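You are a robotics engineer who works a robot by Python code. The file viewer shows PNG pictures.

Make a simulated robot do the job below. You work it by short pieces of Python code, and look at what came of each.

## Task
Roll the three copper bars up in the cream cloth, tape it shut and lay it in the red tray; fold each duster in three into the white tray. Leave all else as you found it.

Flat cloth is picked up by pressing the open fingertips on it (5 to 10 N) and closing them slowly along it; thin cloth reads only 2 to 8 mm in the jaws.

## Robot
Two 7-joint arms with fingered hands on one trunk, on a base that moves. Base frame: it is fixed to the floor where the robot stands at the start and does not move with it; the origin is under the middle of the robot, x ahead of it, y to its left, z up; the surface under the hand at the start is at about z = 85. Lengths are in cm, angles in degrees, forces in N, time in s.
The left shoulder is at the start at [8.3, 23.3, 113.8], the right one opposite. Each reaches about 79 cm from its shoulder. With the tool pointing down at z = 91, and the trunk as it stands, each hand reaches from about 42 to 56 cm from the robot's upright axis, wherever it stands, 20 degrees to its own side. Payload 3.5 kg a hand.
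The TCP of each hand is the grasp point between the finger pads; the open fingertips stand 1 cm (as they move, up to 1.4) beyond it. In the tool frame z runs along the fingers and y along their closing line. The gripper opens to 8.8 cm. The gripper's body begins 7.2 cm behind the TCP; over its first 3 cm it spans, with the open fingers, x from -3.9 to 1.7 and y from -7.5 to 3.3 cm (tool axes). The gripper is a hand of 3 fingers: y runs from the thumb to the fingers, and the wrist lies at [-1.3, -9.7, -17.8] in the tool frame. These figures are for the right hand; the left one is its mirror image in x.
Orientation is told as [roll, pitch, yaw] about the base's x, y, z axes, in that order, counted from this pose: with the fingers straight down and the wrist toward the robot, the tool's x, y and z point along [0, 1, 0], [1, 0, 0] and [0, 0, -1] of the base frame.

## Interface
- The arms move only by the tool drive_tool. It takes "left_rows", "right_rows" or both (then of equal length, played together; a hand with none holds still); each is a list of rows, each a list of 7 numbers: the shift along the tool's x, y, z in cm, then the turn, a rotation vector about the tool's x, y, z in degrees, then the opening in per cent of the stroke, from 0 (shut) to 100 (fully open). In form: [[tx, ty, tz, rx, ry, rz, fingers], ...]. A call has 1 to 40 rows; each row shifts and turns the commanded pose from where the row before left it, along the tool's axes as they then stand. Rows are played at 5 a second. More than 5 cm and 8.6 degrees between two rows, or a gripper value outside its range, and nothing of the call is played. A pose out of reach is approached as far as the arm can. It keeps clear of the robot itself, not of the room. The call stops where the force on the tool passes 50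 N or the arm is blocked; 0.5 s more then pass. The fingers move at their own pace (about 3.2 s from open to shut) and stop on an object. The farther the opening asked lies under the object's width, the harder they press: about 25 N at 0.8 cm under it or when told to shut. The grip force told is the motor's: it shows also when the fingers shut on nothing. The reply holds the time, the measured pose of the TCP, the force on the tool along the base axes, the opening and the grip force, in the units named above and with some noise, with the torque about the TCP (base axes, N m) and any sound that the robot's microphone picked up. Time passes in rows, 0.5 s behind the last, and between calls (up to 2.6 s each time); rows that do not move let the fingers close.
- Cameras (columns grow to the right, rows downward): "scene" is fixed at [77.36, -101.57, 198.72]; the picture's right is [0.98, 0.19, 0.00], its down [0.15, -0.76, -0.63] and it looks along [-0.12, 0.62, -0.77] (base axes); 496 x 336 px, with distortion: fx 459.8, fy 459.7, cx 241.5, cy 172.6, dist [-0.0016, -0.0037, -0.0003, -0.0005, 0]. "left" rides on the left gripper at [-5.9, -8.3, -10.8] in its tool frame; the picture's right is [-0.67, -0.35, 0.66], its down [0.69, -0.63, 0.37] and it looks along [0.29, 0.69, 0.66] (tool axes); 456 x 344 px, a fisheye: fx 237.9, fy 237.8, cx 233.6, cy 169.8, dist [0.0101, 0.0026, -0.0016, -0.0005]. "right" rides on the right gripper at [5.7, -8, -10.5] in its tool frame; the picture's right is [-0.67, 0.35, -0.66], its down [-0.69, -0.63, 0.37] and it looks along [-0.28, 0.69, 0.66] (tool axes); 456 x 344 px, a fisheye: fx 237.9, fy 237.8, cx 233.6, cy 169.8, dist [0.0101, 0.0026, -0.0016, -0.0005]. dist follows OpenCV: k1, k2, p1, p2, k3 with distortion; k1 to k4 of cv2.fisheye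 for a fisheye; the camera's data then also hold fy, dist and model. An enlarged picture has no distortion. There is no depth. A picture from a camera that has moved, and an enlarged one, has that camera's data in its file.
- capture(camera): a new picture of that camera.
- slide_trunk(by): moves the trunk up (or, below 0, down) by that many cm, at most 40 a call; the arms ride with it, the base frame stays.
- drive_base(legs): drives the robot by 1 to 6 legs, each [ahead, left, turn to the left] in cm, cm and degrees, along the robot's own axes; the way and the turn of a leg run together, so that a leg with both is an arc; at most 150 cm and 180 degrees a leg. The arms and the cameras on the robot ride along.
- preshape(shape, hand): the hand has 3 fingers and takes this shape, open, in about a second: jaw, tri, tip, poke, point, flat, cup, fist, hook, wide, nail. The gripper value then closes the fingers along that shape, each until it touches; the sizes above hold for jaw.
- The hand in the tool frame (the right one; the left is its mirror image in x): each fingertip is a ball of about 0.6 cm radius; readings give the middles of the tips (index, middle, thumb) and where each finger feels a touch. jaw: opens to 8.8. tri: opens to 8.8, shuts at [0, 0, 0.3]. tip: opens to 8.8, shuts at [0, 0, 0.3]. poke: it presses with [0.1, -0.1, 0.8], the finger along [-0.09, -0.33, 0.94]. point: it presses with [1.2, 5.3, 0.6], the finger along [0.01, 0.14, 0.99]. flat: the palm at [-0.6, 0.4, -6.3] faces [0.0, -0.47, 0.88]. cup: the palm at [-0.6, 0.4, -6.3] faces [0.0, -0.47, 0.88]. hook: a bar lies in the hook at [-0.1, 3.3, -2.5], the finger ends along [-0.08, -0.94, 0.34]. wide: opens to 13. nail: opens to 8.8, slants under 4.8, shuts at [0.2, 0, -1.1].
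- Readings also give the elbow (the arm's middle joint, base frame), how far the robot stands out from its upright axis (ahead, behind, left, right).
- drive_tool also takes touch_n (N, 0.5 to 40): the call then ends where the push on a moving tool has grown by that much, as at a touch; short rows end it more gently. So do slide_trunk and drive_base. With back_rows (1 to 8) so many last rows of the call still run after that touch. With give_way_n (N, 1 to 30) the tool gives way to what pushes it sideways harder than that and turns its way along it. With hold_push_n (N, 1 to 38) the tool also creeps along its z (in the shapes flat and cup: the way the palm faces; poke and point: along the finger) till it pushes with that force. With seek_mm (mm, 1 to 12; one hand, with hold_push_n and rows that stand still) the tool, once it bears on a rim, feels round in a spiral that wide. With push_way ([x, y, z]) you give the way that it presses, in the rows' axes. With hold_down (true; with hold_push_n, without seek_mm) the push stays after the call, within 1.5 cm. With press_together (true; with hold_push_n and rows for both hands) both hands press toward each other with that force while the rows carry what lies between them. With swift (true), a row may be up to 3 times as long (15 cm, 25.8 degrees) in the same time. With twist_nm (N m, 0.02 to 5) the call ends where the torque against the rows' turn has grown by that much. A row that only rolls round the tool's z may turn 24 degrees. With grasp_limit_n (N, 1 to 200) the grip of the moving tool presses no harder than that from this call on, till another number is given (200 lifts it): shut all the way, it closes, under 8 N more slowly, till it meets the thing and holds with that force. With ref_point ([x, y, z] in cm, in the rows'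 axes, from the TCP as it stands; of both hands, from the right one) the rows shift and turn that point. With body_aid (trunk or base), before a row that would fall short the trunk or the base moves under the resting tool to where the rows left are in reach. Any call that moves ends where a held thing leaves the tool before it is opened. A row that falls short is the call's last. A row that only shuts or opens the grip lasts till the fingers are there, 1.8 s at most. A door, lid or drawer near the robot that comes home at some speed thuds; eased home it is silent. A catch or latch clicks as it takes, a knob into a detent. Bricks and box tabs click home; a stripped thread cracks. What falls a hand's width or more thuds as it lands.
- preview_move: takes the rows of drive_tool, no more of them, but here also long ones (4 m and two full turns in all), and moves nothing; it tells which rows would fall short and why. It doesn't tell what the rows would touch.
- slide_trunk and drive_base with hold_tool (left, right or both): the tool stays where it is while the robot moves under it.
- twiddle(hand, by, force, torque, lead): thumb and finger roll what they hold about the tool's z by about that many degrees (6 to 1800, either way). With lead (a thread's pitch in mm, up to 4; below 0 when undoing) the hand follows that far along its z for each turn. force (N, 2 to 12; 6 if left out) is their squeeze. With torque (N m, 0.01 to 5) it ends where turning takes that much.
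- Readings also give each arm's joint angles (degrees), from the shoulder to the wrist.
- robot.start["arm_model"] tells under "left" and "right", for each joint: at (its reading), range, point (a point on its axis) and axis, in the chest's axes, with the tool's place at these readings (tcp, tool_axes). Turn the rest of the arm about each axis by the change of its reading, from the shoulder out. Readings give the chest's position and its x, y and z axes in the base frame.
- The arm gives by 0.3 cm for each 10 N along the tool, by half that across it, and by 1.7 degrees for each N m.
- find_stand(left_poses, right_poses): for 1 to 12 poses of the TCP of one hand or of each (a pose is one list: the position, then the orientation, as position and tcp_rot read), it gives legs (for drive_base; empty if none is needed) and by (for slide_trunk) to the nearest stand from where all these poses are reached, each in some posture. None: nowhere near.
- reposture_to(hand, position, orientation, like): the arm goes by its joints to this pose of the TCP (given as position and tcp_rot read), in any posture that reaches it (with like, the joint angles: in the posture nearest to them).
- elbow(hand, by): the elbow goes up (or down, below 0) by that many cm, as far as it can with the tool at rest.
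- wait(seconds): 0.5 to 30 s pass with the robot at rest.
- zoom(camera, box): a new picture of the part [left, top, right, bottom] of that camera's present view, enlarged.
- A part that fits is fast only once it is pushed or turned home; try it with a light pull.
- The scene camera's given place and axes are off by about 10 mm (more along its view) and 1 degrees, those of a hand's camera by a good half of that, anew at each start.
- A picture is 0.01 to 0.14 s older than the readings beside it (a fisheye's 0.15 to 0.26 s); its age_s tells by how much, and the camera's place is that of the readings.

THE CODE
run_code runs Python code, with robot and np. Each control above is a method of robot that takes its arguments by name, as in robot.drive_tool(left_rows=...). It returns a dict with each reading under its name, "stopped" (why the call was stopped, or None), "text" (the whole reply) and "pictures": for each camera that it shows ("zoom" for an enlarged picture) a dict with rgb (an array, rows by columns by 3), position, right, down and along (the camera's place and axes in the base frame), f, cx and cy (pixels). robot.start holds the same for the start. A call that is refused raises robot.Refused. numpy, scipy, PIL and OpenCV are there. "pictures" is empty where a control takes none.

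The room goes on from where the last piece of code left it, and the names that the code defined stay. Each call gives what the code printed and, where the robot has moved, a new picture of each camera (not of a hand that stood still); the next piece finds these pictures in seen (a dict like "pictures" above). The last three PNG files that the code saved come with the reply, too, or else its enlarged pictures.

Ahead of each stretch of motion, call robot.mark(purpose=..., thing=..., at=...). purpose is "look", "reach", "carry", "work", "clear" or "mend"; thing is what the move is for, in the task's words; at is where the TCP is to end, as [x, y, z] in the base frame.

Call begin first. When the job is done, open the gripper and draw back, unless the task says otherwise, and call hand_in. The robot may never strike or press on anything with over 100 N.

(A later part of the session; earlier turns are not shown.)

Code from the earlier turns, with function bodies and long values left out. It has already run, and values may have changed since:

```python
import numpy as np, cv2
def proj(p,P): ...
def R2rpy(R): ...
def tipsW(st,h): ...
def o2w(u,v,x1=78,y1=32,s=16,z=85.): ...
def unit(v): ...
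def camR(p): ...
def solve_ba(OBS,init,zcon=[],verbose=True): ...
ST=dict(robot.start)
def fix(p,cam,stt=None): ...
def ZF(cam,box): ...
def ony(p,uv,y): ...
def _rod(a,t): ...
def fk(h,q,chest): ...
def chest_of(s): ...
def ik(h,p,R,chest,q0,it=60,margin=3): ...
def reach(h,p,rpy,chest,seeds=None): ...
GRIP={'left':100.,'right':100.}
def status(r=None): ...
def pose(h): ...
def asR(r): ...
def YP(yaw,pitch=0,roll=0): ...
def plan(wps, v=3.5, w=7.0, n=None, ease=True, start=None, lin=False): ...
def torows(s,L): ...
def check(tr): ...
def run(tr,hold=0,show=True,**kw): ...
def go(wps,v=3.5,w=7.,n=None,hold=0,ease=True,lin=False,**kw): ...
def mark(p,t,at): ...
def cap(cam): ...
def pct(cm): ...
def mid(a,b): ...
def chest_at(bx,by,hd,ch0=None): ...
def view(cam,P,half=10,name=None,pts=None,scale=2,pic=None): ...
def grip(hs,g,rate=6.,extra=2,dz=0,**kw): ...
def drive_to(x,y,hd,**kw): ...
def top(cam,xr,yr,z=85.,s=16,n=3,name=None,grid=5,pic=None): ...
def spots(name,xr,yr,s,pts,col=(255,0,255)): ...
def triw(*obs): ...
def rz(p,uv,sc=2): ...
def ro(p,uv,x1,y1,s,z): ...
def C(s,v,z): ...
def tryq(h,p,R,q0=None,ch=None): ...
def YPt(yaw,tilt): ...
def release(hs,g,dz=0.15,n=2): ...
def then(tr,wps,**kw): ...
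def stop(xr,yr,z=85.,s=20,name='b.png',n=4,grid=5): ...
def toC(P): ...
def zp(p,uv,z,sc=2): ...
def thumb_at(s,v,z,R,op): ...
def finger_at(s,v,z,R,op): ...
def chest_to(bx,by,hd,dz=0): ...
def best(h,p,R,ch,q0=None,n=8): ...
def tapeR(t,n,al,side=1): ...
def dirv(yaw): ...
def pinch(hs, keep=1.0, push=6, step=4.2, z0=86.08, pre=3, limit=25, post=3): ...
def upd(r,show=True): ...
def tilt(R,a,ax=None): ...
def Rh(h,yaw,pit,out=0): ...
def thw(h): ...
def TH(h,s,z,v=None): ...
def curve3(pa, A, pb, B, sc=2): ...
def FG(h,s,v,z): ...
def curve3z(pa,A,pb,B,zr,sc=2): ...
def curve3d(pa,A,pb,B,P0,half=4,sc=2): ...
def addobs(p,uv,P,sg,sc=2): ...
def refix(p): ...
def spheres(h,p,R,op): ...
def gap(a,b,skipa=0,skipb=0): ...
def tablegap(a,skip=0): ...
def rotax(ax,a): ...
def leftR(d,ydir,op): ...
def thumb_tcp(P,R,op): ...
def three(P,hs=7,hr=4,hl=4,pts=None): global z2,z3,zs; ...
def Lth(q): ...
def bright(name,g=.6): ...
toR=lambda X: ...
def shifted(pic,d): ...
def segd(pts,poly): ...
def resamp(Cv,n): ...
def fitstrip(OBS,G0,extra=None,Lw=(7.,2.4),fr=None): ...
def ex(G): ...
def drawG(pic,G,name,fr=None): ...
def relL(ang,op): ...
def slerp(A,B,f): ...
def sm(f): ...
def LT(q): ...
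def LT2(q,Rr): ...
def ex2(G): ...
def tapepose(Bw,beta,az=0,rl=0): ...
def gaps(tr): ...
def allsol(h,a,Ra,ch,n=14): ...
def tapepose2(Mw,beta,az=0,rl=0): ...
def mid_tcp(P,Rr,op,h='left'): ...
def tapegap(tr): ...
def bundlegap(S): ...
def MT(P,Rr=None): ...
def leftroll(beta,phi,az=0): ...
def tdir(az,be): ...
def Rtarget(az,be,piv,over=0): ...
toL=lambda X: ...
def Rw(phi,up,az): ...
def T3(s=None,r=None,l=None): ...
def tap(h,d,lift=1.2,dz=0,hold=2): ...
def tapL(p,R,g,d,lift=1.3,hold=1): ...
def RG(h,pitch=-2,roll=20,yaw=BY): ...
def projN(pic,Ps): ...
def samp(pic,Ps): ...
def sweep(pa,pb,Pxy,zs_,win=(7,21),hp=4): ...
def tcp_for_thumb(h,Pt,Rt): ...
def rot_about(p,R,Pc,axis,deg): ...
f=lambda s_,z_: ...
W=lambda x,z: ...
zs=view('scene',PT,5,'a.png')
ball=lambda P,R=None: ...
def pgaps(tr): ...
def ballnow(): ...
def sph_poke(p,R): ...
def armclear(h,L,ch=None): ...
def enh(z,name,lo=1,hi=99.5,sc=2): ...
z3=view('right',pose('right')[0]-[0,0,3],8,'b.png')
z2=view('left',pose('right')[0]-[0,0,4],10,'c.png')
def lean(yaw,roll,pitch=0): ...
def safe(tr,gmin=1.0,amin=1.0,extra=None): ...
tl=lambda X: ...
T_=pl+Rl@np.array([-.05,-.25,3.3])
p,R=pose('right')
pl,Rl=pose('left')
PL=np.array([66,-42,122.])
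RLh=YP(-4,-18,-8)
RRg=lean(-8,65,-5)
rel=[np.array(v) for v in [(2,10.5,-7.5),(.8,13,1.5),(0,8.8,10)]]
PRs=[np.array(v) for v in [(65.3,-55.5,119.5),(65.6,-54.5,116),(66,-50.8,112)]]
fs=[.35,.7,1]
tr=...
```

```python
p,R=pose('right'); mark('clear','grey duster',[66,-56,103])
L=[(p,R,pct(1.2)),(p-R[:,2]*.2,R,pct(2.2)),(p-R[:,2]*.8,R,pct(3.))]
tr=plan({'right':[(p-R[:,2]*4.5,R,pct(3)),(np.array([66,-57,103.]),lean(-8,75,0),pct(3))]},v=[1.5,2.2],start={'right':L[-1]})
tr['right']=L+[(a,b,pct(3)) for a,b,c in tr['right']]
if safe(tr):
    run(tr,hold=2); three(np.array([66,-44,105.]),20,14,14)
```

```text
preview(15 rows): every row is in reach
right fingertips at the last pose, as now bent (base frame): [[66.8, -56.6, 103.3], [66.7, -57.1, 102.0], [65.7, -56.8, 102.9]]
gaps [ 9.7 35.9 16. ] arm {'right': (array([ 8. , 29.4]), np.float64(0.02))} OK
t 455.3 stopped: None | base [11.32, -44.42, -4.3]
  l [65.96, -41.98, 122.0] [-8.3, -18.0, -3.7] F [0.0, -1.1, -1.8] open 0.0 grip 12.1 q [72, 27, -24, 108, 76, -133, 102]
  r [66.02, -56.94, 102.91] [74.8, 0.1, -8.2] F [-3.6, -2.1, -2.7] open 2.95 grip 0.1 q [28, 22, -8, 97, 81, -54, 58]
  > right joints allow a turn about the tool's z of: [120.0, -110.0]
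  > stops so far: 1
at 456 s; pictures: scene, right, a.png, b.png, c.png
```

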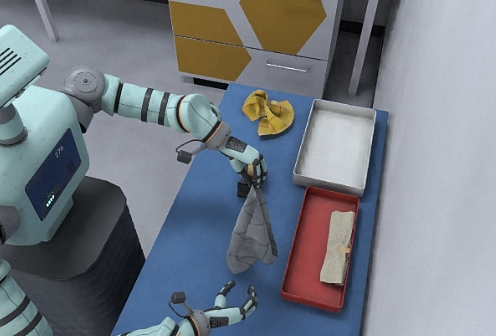

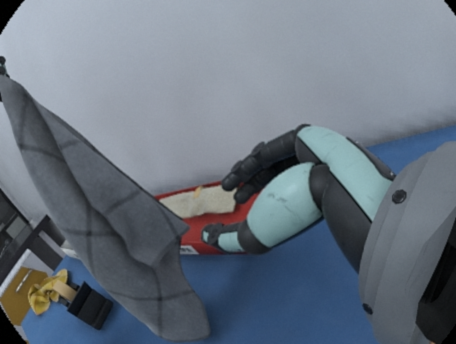

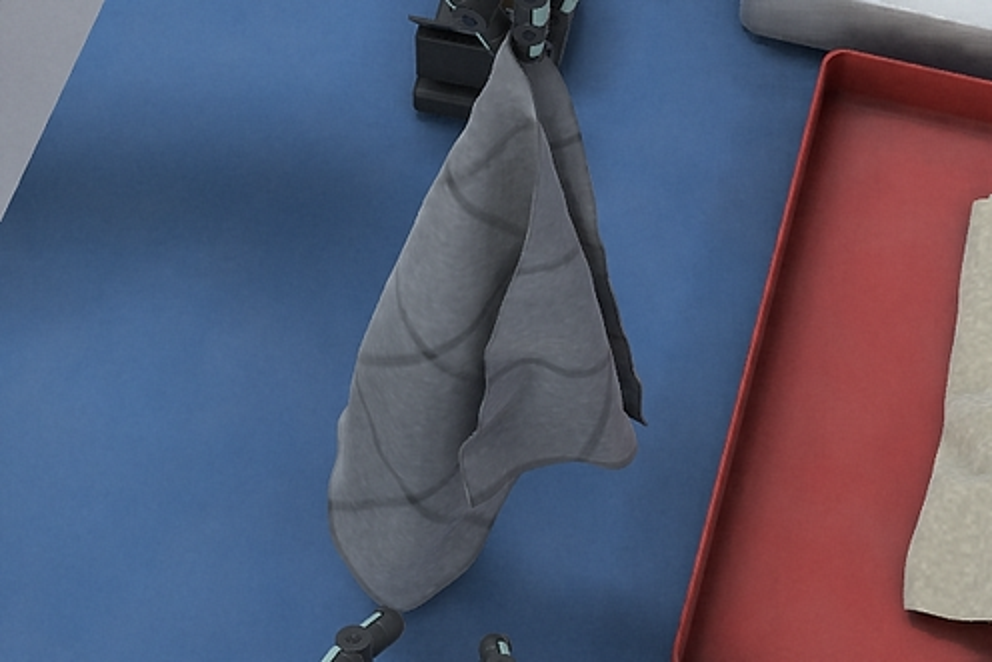

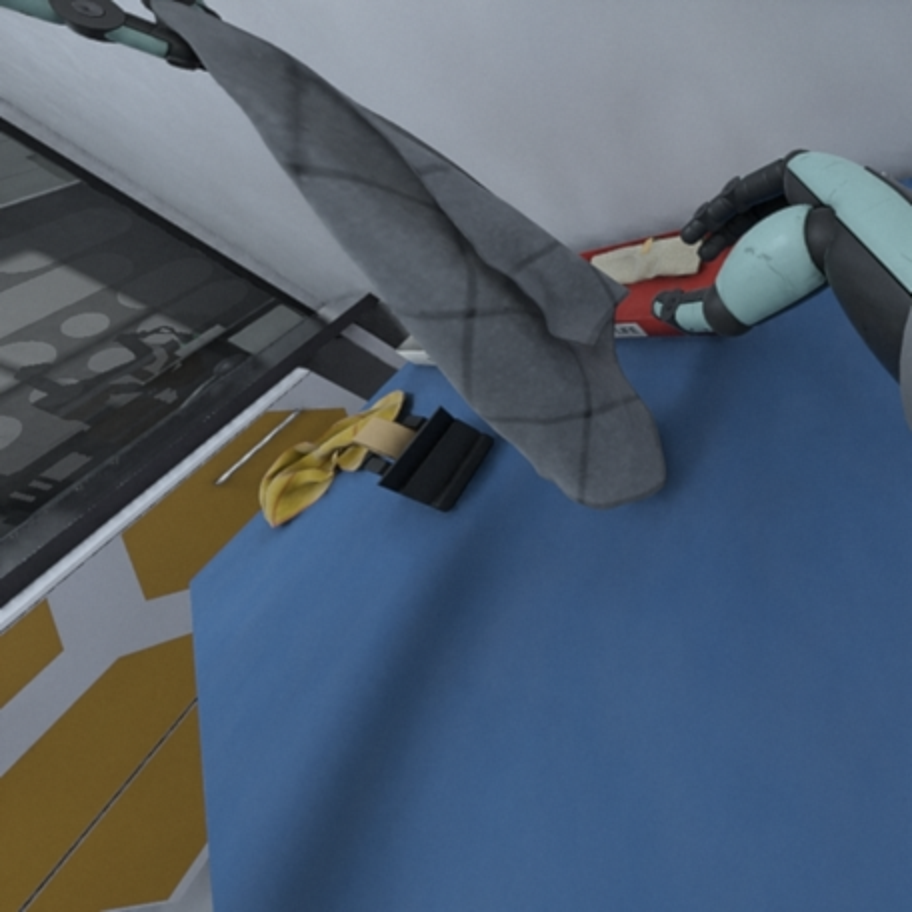

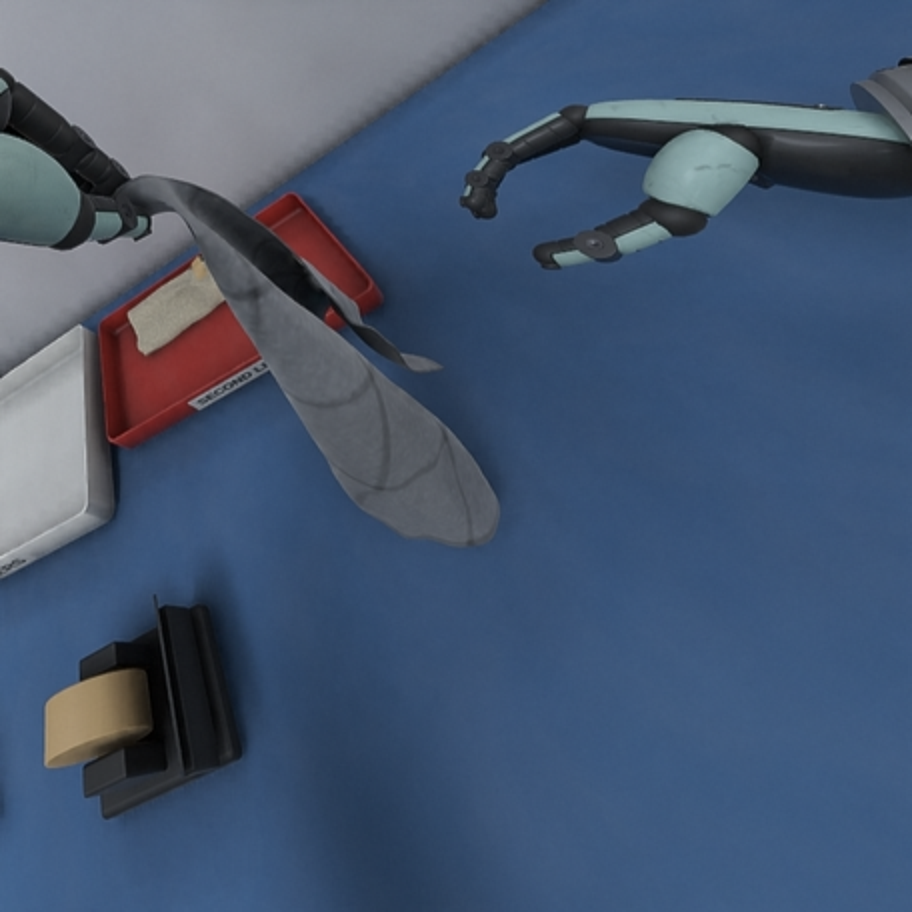

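```python
X,e=T3(s=(471,507),l=(442,369)); print(X,e)
def three_e(P,a=7,b=5,c=5):
    three(np.array(P,float),a,b,c)
    for z_,n_ in ((zs,'a.png'),(z3,'b.png'),(z2,'c.png')): enh(z_,n_,1,99)
three_e(X+[0,1,1.5],7,5,5)
```

```text
[ 65.04 -47.87  96.35] [0.63 0.63]
at 458 s; pictures: a.png, b.png, c.png
```

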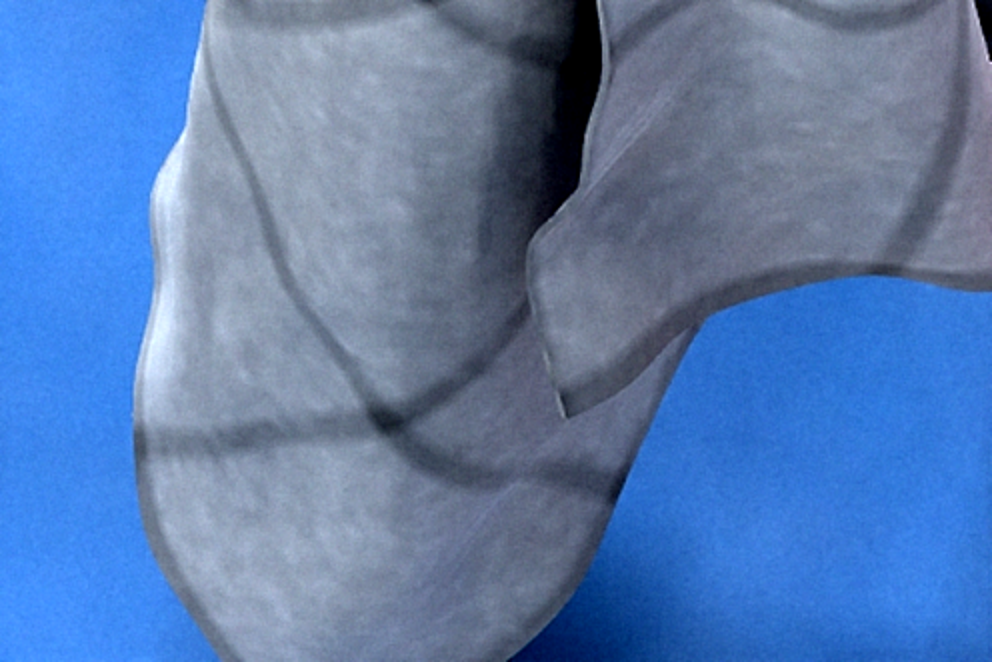

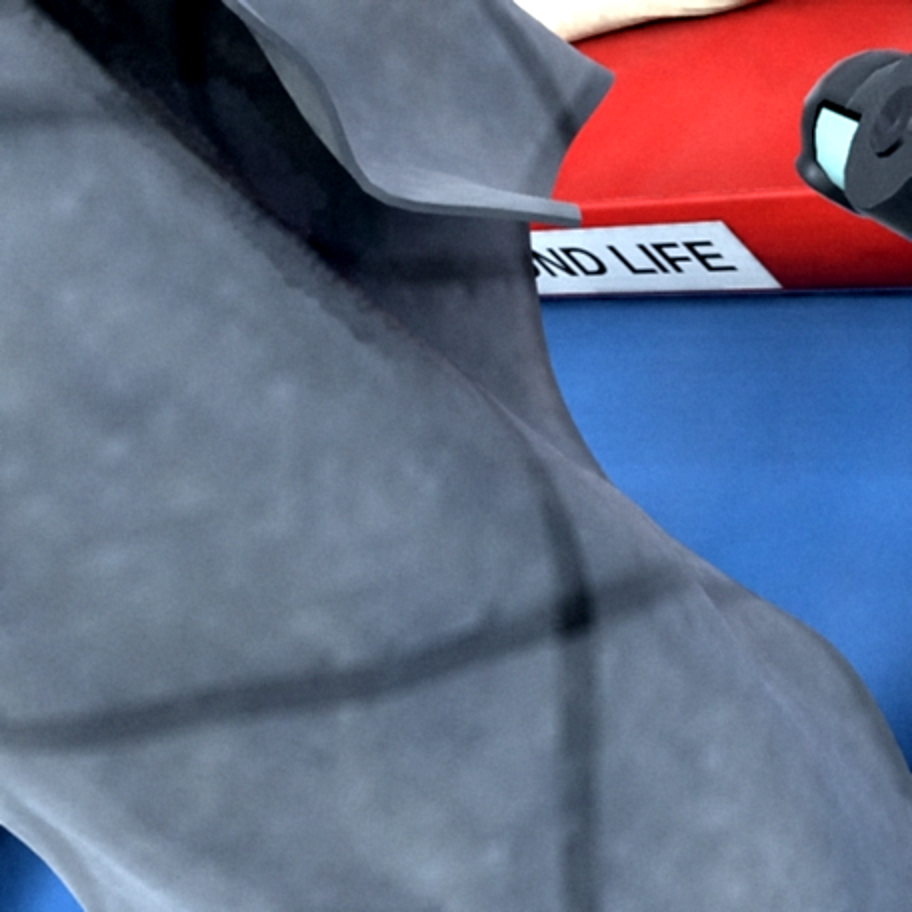

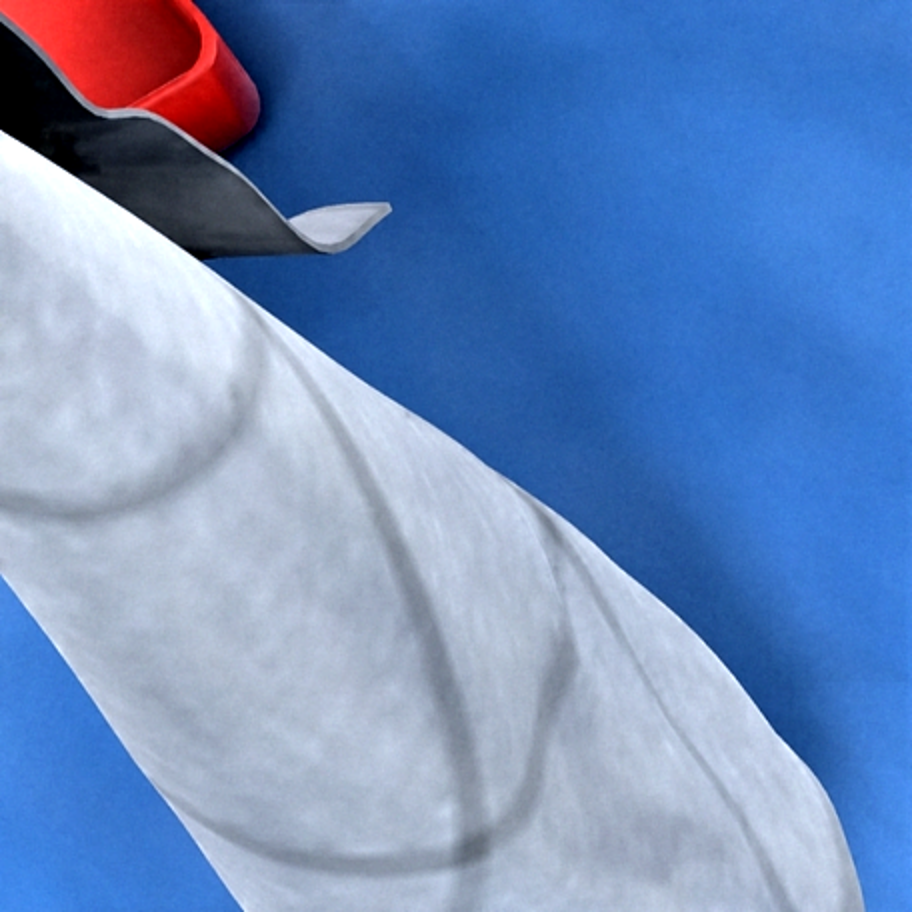

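```python
X0,e=T3(s=(567,417),r=(580,215),l=(391,208)); print(X0,e)
for o in curve3d(zs,[(552,370),(535,310),(529,255),(555,215),(580,185)],z3,[(580,215),(480,210),(400,203),(360,180),(335,125),(300,60),(235,0)],X0,half=5): print('hem1',np.round(o,2).tolist())
for o in curve3d(zs,[(610,395),(660,350),(710,315)],z2,[(391,208),(360,203),(320,208),(290,219)],X0,half=5): print('hem2',np.round(o,2).tolist())
old=z2; z2n=view('left',X+[0,1,1.5],5); print(np.abs(old['rgb'].astype(float)-z2n['rgb']).mean())
```

```text
[ 66.16 -48.83  99.63] [0.09 0.05 0.11]
hem1 [[65.95, -48.39, 100.1]]
hem1 [[65.61, -47.88, 100.75]]
hem1 [[65.42, -47.38, 101.35]]
hem1 [[65.67, -46.79, 101.54]]
hem1 [[66.03, -46.84, 102.58], [66.03, -46.81, 102.52]]
hem2 [[66.73, -48.16, 99.23]]
hem2 []
hem2 []
5.106159266953934
at 458 s; pictures: 1258_zoom.png
```

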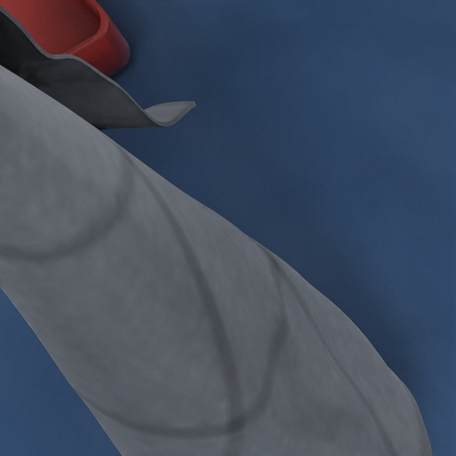

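```python
def corner_pose(h,X0,d1,d2,tilt=0,a=1.2,b=1.1):
    d1=unit(np.array(d1,float)); d2=unit(np.array(d2,float)); d1o=unit(d1-d2*(d1@d2))
    z=d2*np.cos(np.radians(tilt))+d1o*np.sin(np.radians(tilt)); x=d1o*np.cos(np.radians(tilt))-d2*np.sin(np.radians(tilt))
    if h=='left': x=-x
    R=np.array([x,np.cross(z,x),z]).T
    return np.array(X0)+a*d1o+b*d2-R[:,2]*.3,R
TG,RG3=corner_pose('right',X0,(-.35,.61,.71),(.59,.69,-.41),5); print(TG,R2rpy(RG3))
mark('reach','grey duster',TG); p,R=pose('right')
tr=plan({'right':[(TG-RG3[:,2]*6,slerp(R,RG3,.8),pct(2.6)),(TG-RG3[:,2]*3.3,RG3,pct(2.6))]},v=[2,1.1],w=6.5)
if safe(tr):
    run(tr,hold=1); three_e(TG-RG3[:,2]*1,7,5,5)
```

```text
[ 66.27 -47.49 100.1 ] [ 63.84 -37.3  -20.41]
preview(10 rows): every row is in reach
right fingertips at the last pose, as now bent (base frame): [[65.9, -50.0, 102.8], [66.4, -50.8, 101.8], [63.0, -49.3, 99.9]]
gaps [18.2 35.9 10.7] arm {'right': (array([ 5.7, 25.9]), np.float64(0.01))} OK
t 460.5 stopped: None | base [11.32, -44.42, -4.3]
  l [65.96, -41.93, 122.0] [-8.3, -18.0, -3.7] F [-1.0, -0.5, -0.8] open 0.0 grip 11.6 q [72, 27, -24, 108, 76, -133, 102]
  r [64.38, -49.84, 101.36] [64.2, -37.0, -20.4] F [-1.6, -1.3, -1.4] open 2.72 grip 0.1 q [16, 7, -20, 104, 26, -20, 42]
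  > right joints allow a turn about the tool's z of: [10.0, -270.0]
  > stops so far: 1
at 461 s; pictures: scene, right, a.png, b.png, c.png
```

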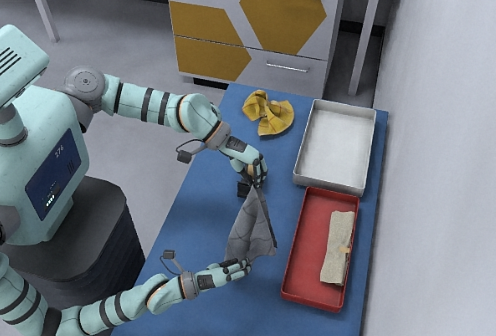

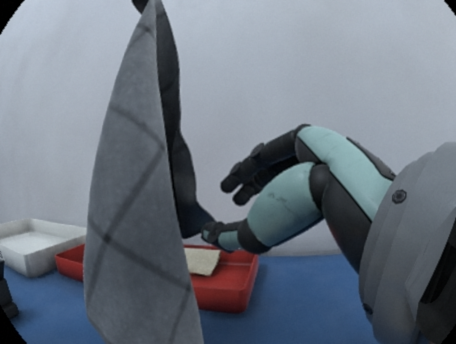

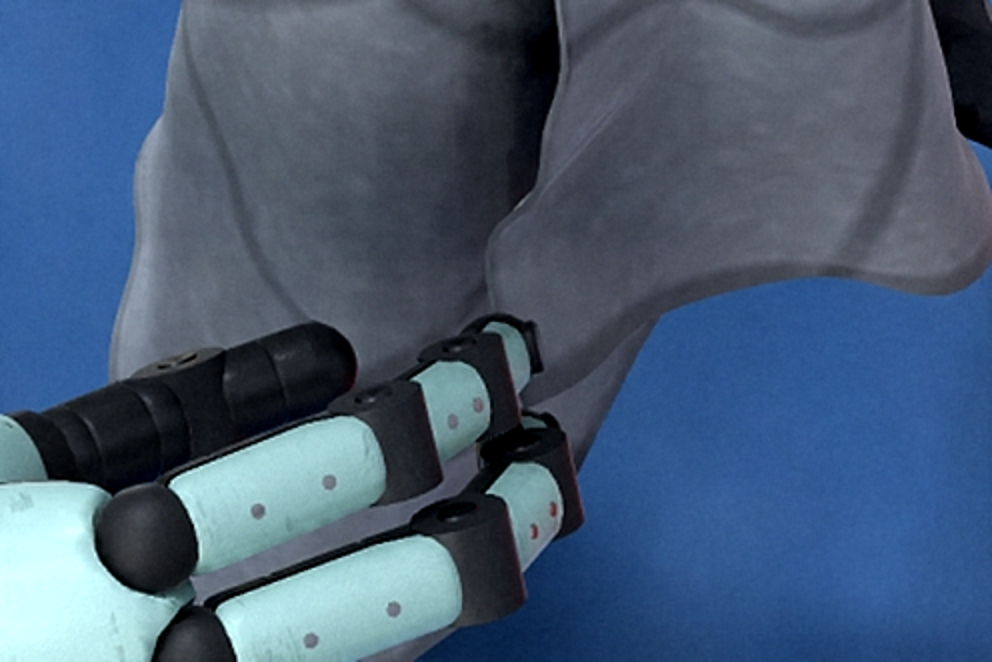

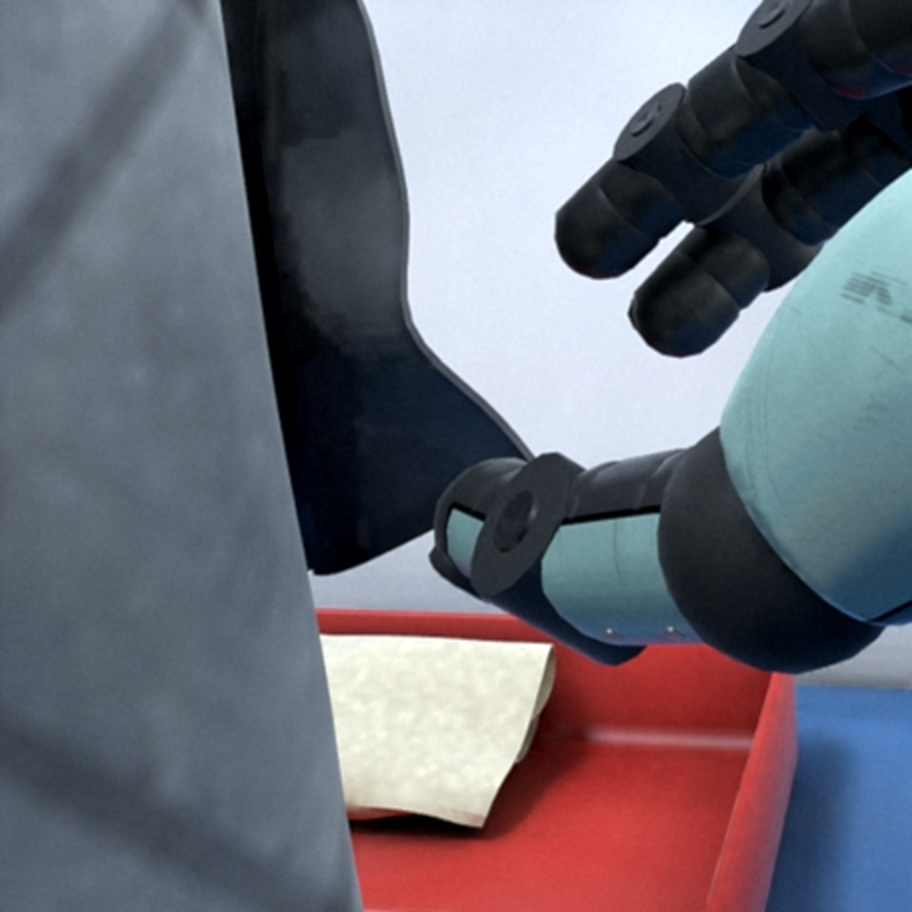

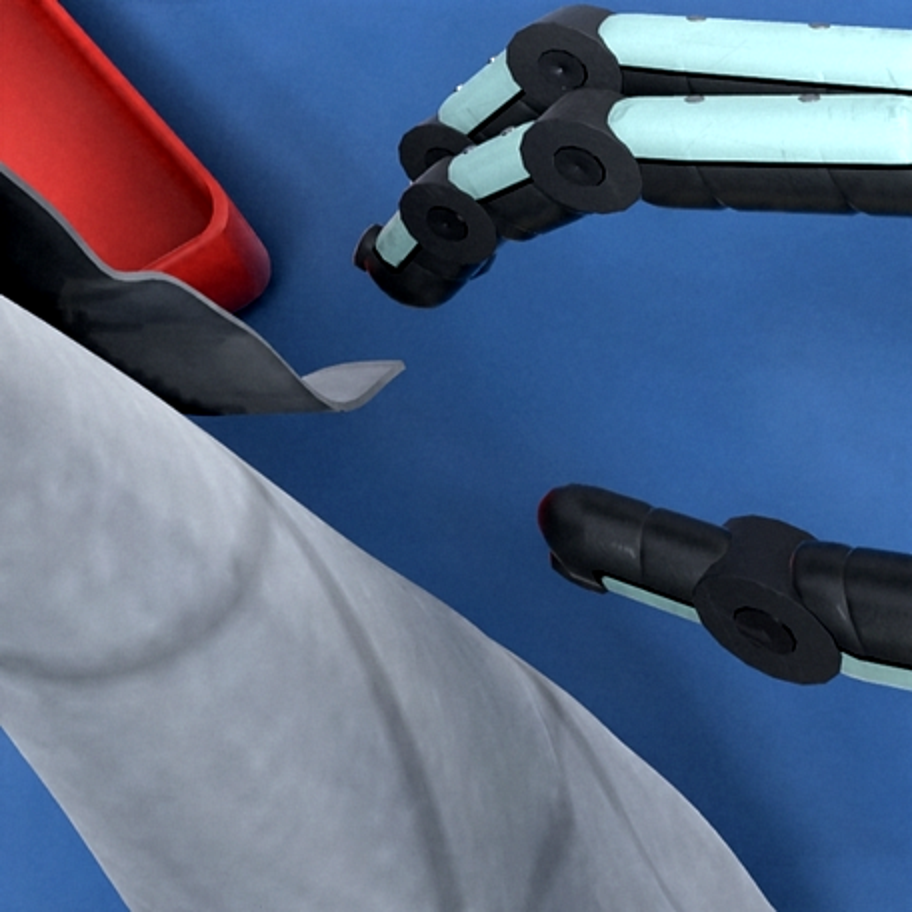

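```python
import inspect
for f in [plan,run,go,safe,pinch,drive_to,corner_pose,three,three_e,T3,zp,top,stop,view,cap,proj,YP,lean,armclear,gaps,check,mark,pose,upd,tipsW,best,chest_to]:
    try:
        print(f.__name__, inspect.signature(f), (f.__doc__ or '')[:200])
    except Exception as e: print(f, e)
print(pose('left'),pose('right'))
print(TG,R2rpy(RG3))
zs,z3,z2=three_e(TG,10,6,10) if True else None
```

```text
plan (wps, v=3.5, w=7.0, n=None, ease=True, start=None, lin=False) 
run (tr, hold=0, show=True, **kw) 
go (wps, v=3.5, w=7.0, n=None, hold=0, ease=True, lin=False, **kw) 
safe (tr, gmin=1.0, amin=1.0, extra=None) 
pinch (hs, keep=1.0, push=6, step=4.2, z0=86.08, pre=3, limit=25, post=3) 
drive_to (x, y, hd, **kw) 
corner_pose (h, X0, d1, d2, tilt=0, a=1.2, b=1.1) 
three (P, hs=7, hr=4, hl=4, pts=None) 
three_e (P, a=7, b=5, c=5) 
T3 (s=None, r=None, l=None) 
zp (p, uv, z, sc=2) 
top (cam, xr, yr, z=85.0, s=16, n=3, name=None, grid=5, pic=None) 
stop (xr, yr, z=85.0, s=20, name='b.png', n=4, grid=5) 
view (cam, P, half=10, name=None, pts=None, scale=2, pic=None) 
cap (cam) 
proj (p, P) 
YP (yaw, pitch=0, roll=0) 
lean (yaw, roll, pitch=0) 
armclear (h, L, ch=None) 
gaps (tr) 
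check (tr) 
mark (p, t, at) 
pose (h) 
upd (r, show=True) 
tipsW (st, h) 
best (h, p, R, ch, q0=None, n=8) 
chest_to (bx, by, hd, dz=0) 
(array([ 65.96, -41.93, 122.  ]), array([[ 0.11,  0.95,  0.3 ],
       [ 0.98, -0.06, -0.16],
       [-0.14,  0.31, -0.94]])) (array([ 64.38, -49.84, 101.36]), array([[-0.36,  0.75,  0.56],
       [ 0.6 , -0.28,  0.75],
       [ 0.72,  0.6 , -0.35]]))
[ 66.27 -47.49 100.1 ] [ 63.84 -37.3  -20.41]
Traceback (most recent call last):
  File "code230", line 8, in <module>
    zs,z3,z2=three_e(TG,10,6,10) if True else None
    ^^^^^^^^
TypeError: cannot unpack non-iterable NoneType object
at 461 s; pictures: a.png, b.png, c.png
```

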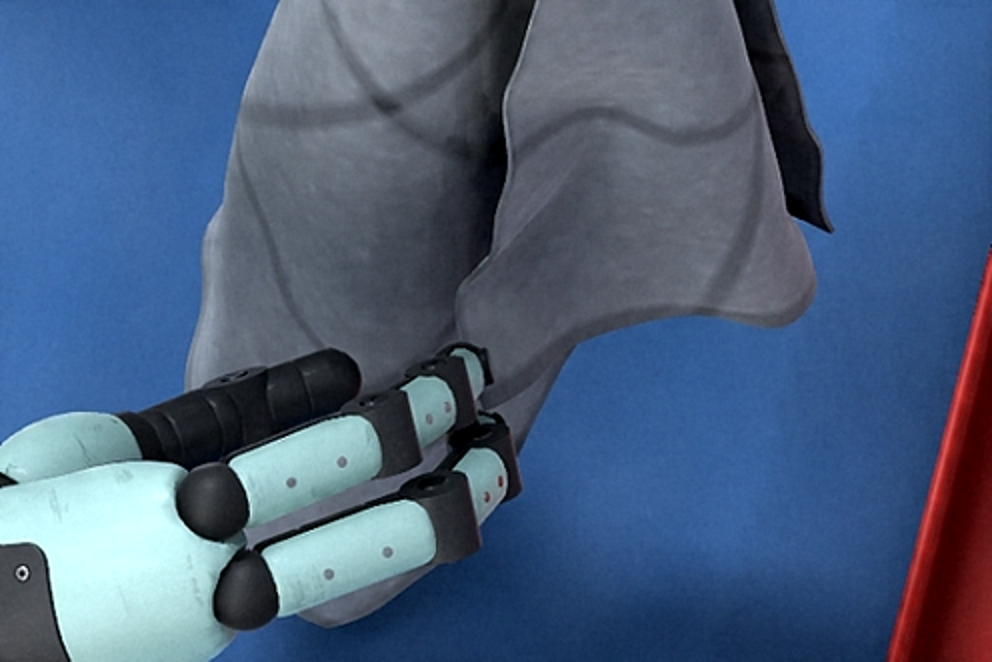

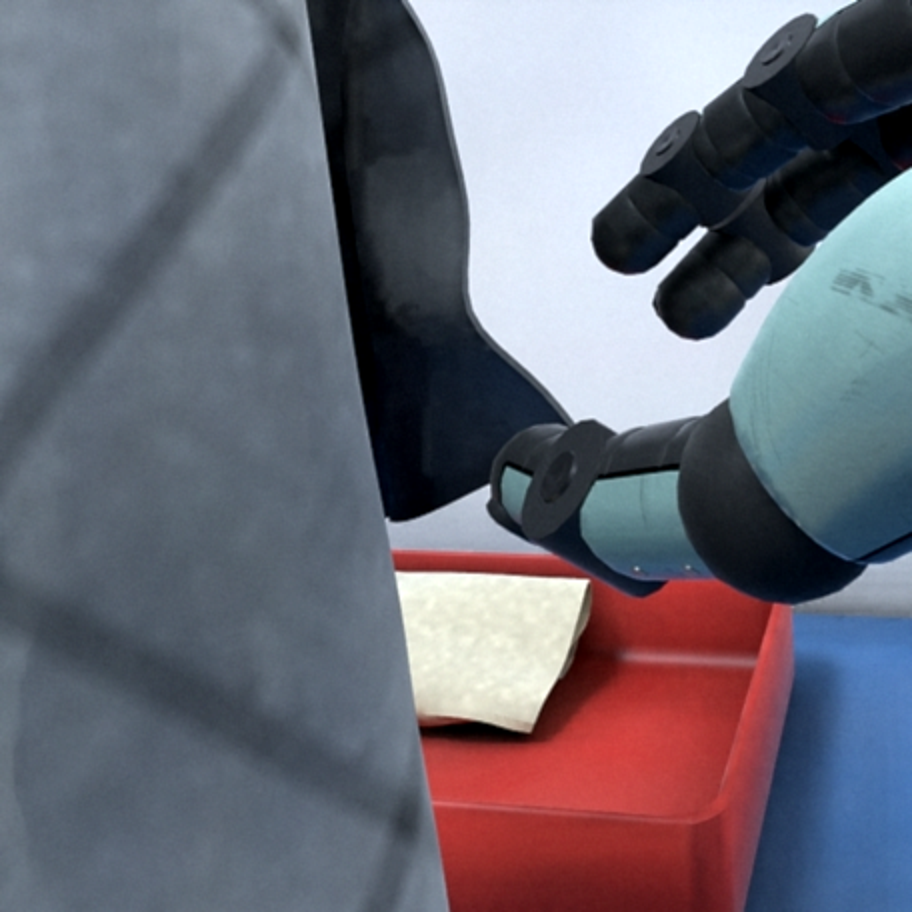

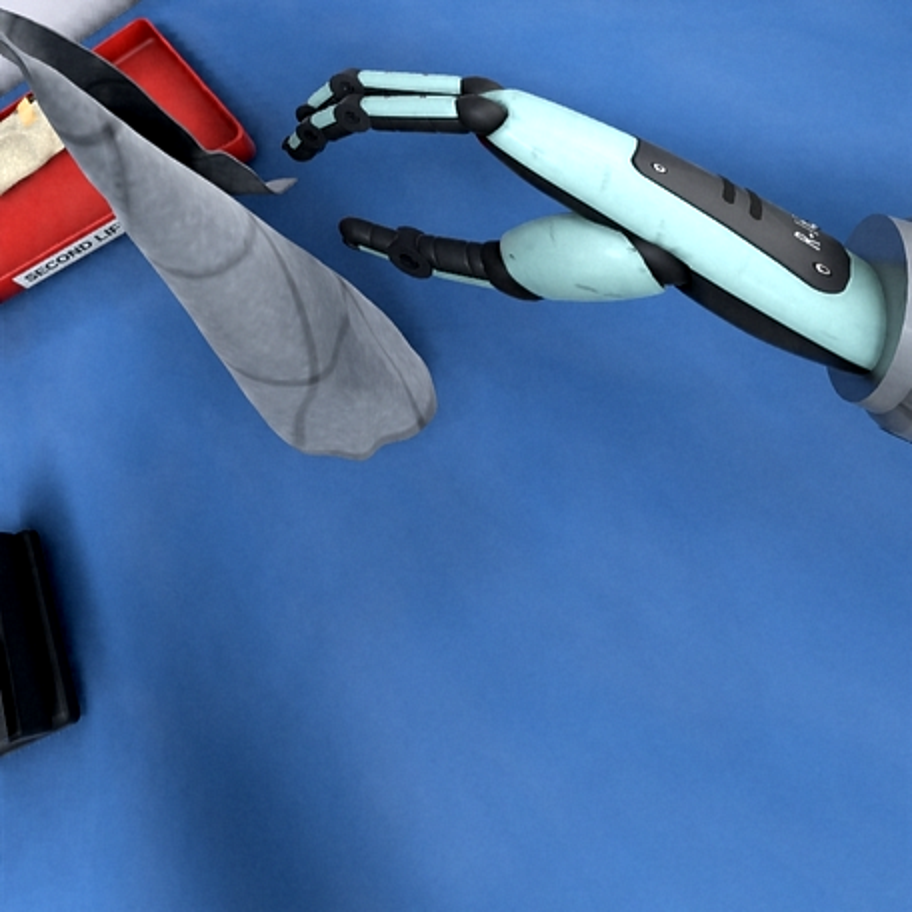

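```python
mark('reach','grey duster second corner',TG)
tr=plan({'right':[(TG,RG3,pct(2.6))]},v=.8)
ok=safe(tr)
print(ok)
if ok:
    r=run(tr)
    rows=[[0,0,0,0,0,0,pct(o)] for o in (1.9,1.3,.7,0,0,0,0)]
    r=robot.drive_tool(right_rows=rows,grasp_limit_n=12); upd(r)
    print(r['text'][-900:])
    print(GRIP)
    three_e(TG,8,5,8)
```

```text
preview(6 rows): every row is in reach
right fingertips at the last pose, as now bent (base frame): [[67.7, -47.6, 101.4], [68.2, -48.4, 100.4], [64.9, -46.9, 98.7]]
gaps [18.1 35.9  9.5] arm {'right': (array([ 5.1, 23.1]), np.float64(0.02))} OK
True
t 462.9 stopped: None | base [11.32, -44.42, -4.3]
  l [65.97, -41.91, 122.0] [-8.3, -18.0, -3.7] F [0.1, -0.5, -1.7] open 0.0 grip 12.3 q [72, 27, -24, 108, 76, -133, 102]
  r [66.3, -47.62, 99.98] [64.0, -37.6, -20.3] F [-2.3, 0.2, -0.9] open 2.72 grip 0.0 q [20, 4, -20, 97, 24, -16, 40]
  > right joints allow a turn about the tool's z of: [10.0, -270.0]
  > stops so far: 1
t 465.7 stopped: stopped in row 4 (right hand): the held thing left the tool; the commanded pose is now the measured one | base [11.32, -44.42, -4.3]
  l [65.97, -41.91, 122.0] [-8.3, -18.0, -3.7] F [-0.1, -0.1, -1.7] open 0.0 grip 11.9 q [72, 27, -24, 108, 76, -133, 102]
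  r [66.31, -47.63, 99.98] [64.0, -37.6, -20.3] F [-2.4, -0.1, -1.3] open 0.78 grip 7.8 q [20, 4, -20, 97, 24, -16, 40]
  > right joints allow a turn about the tool's z of: [10.0, -270.0]
  > stops so far: 1
  > stopped in row 4 (right hand): the held thing left the tool; the commanded pose is now the measured one
.9]
left_elbow: [47.2, -17.5, 115.3]
right_position: [66.31, -47.63, 99.98]
right_tcp_rot: [64.0, -37.6, -20.3]
right_ft_force: [-2.4, -0.1, -1.3]
right_mean force: [-2.42, 0.14, -1.01]
right_torque: [0.21, -0.32, -0.02]
right_opening: 0.78
right_grip_force: 7.8
right_shape: jaw
right_fingertips: [[0.45, 1.28, 0.32], [-0.93, 0.11, 0.41], [-0.04, -1.24, 0.24]]
right_joint angles: [19.7, 4.3, -20.5, 96.6, 24.0, -15.5, 39.9]
right_elbow: [23.4, -69.7, 93.2]
right joints allow a turn about the tool's z of: [10.0, -270.0]
trunk travel left (down, up): [-29.2, 16.2]
robot x, y, heading: [11.32, -44.42, -4.3]
stands out: [58.0, 25.0, 36.0, 30.0]
chest position: [10.66, -44.16, 121.69]
chest axes: [[0.9942, -0.0777, -0.0738], [0.0779, 0.997, -0.0001], [0.0736, -0.0056, 0.9973]]
stops so far: 1
stopped in row 4 (right hand): the held thing left the tool; the commanded pose is now the measured one
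{'left': 0.0, 'right': 29.54545454545454}
at 467 s; pictures: scene, right, a.png, b.png, c.png
```

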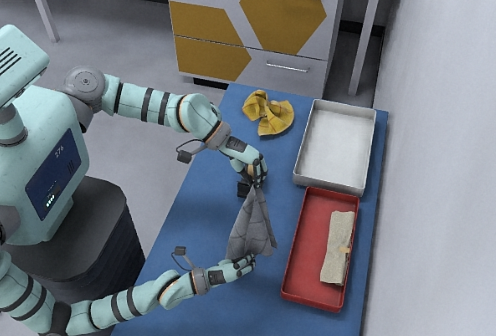

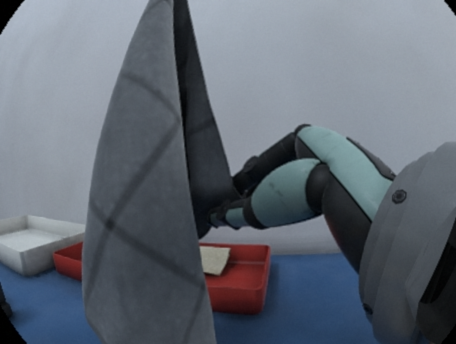

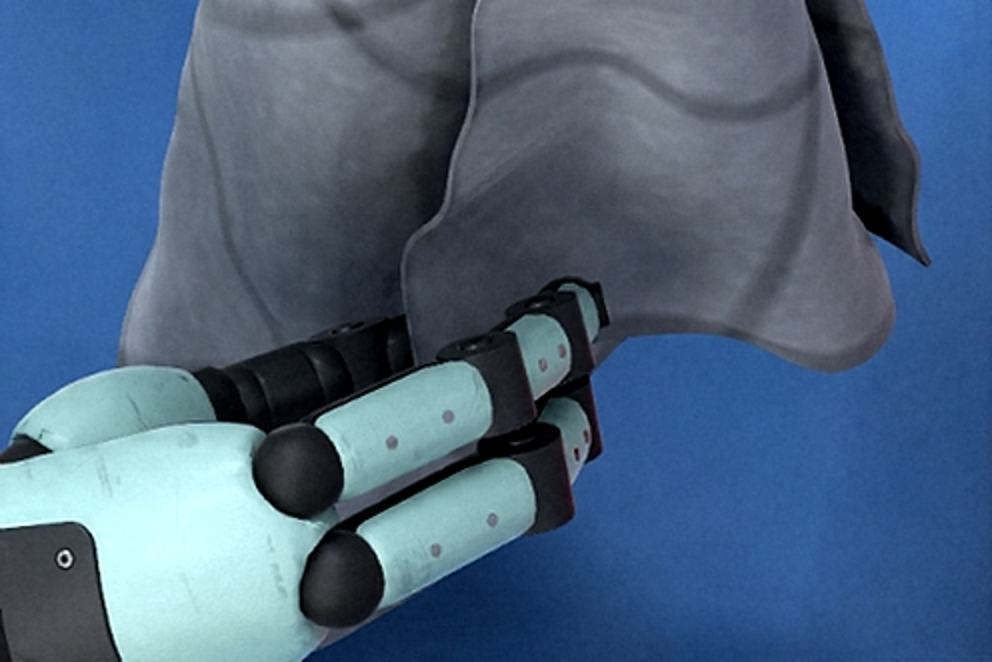

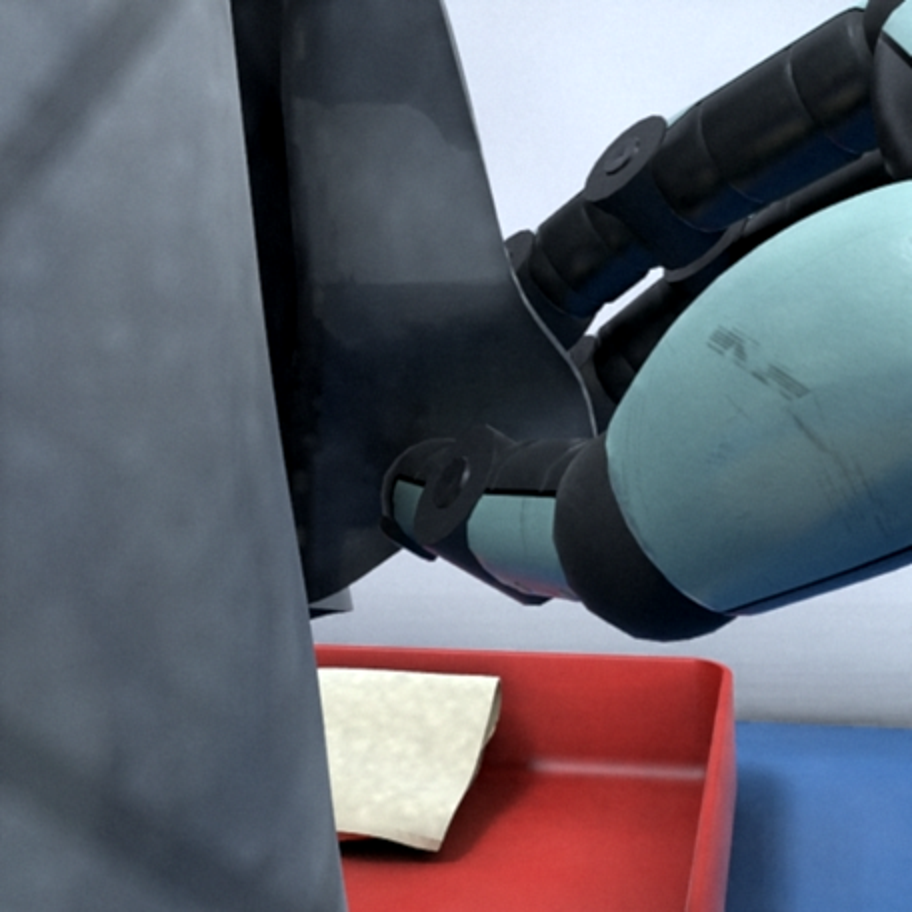

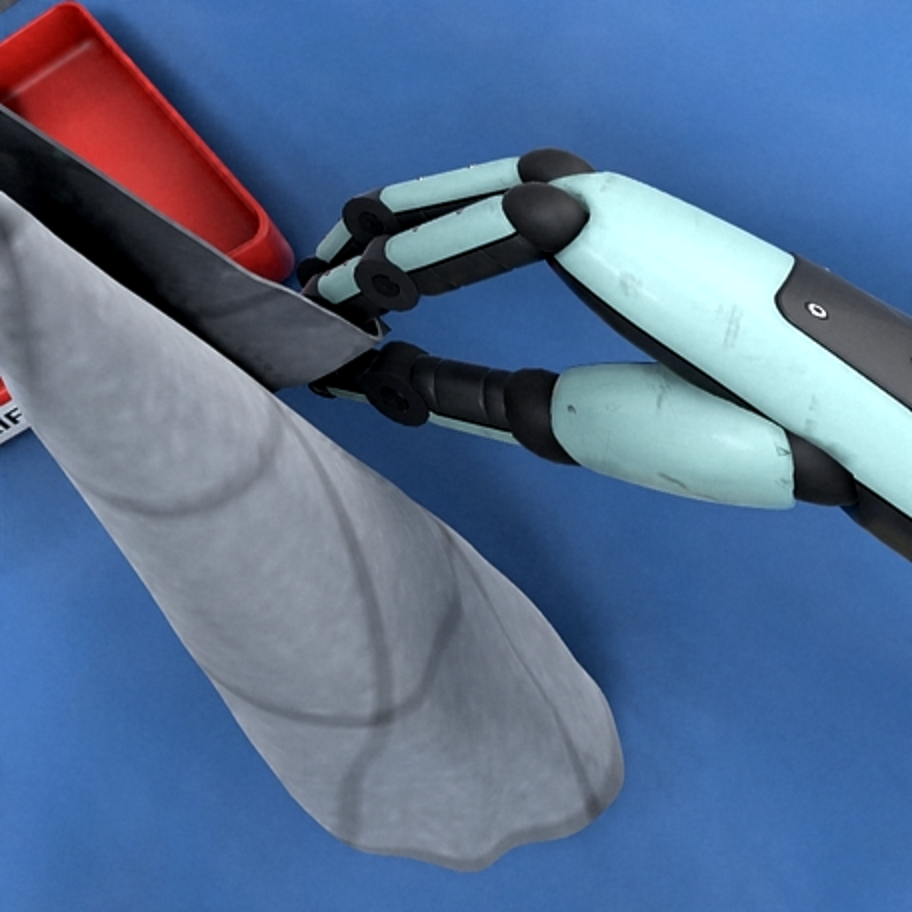

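```python
rows=[[0,0,0,0,0,0,0] for o in range(4)]
r=robot.drive_tool(right_rows=rows,grasp_limit_n=12); upd(r)
GRIP['right']=0.0
print(r['right_fingertips'] if 'right_fingertips' in r else '', r.get('left_fingertips'))
print([l for l in r['text'].split('\n') if 'touch' in l or 'feel' in l])
three_e(TG,8,5,8)
```

```text
t 470.3 stopped: None | base [11.32, -44.42, -4.3]
  l [65.97, -41.92, 122.0] [-8.3, -18.0, -3.7] F [-0.2, -0.3, -1.6] open 0.0 grip 11.8 q [72, 27, -24, 108, 76, -133, 102]
  r [66.31, -47.63, 99.98] [64.0, -37.6, -20.3] F [-1.9, 0.8, -2.3] open 0.0 grip 12.3 q [20, 4, -20, 97, 24, -16, 40]
  > right joints allow a turn about the tool's z of: [10.0, -270.0]
  > stops so far: 1
[[0.47, 0.42, 0.31], [-0.89, -0.17, 0.34], [-0.08, -0.58, 0.32]] [[-0.12, 0.53, 0.36], [1.01, 0.19, 0.38], [0.19, -0.65, 0.31]]
[]
at 470 s; pictures: scene, a.png, b.png, c.png
```

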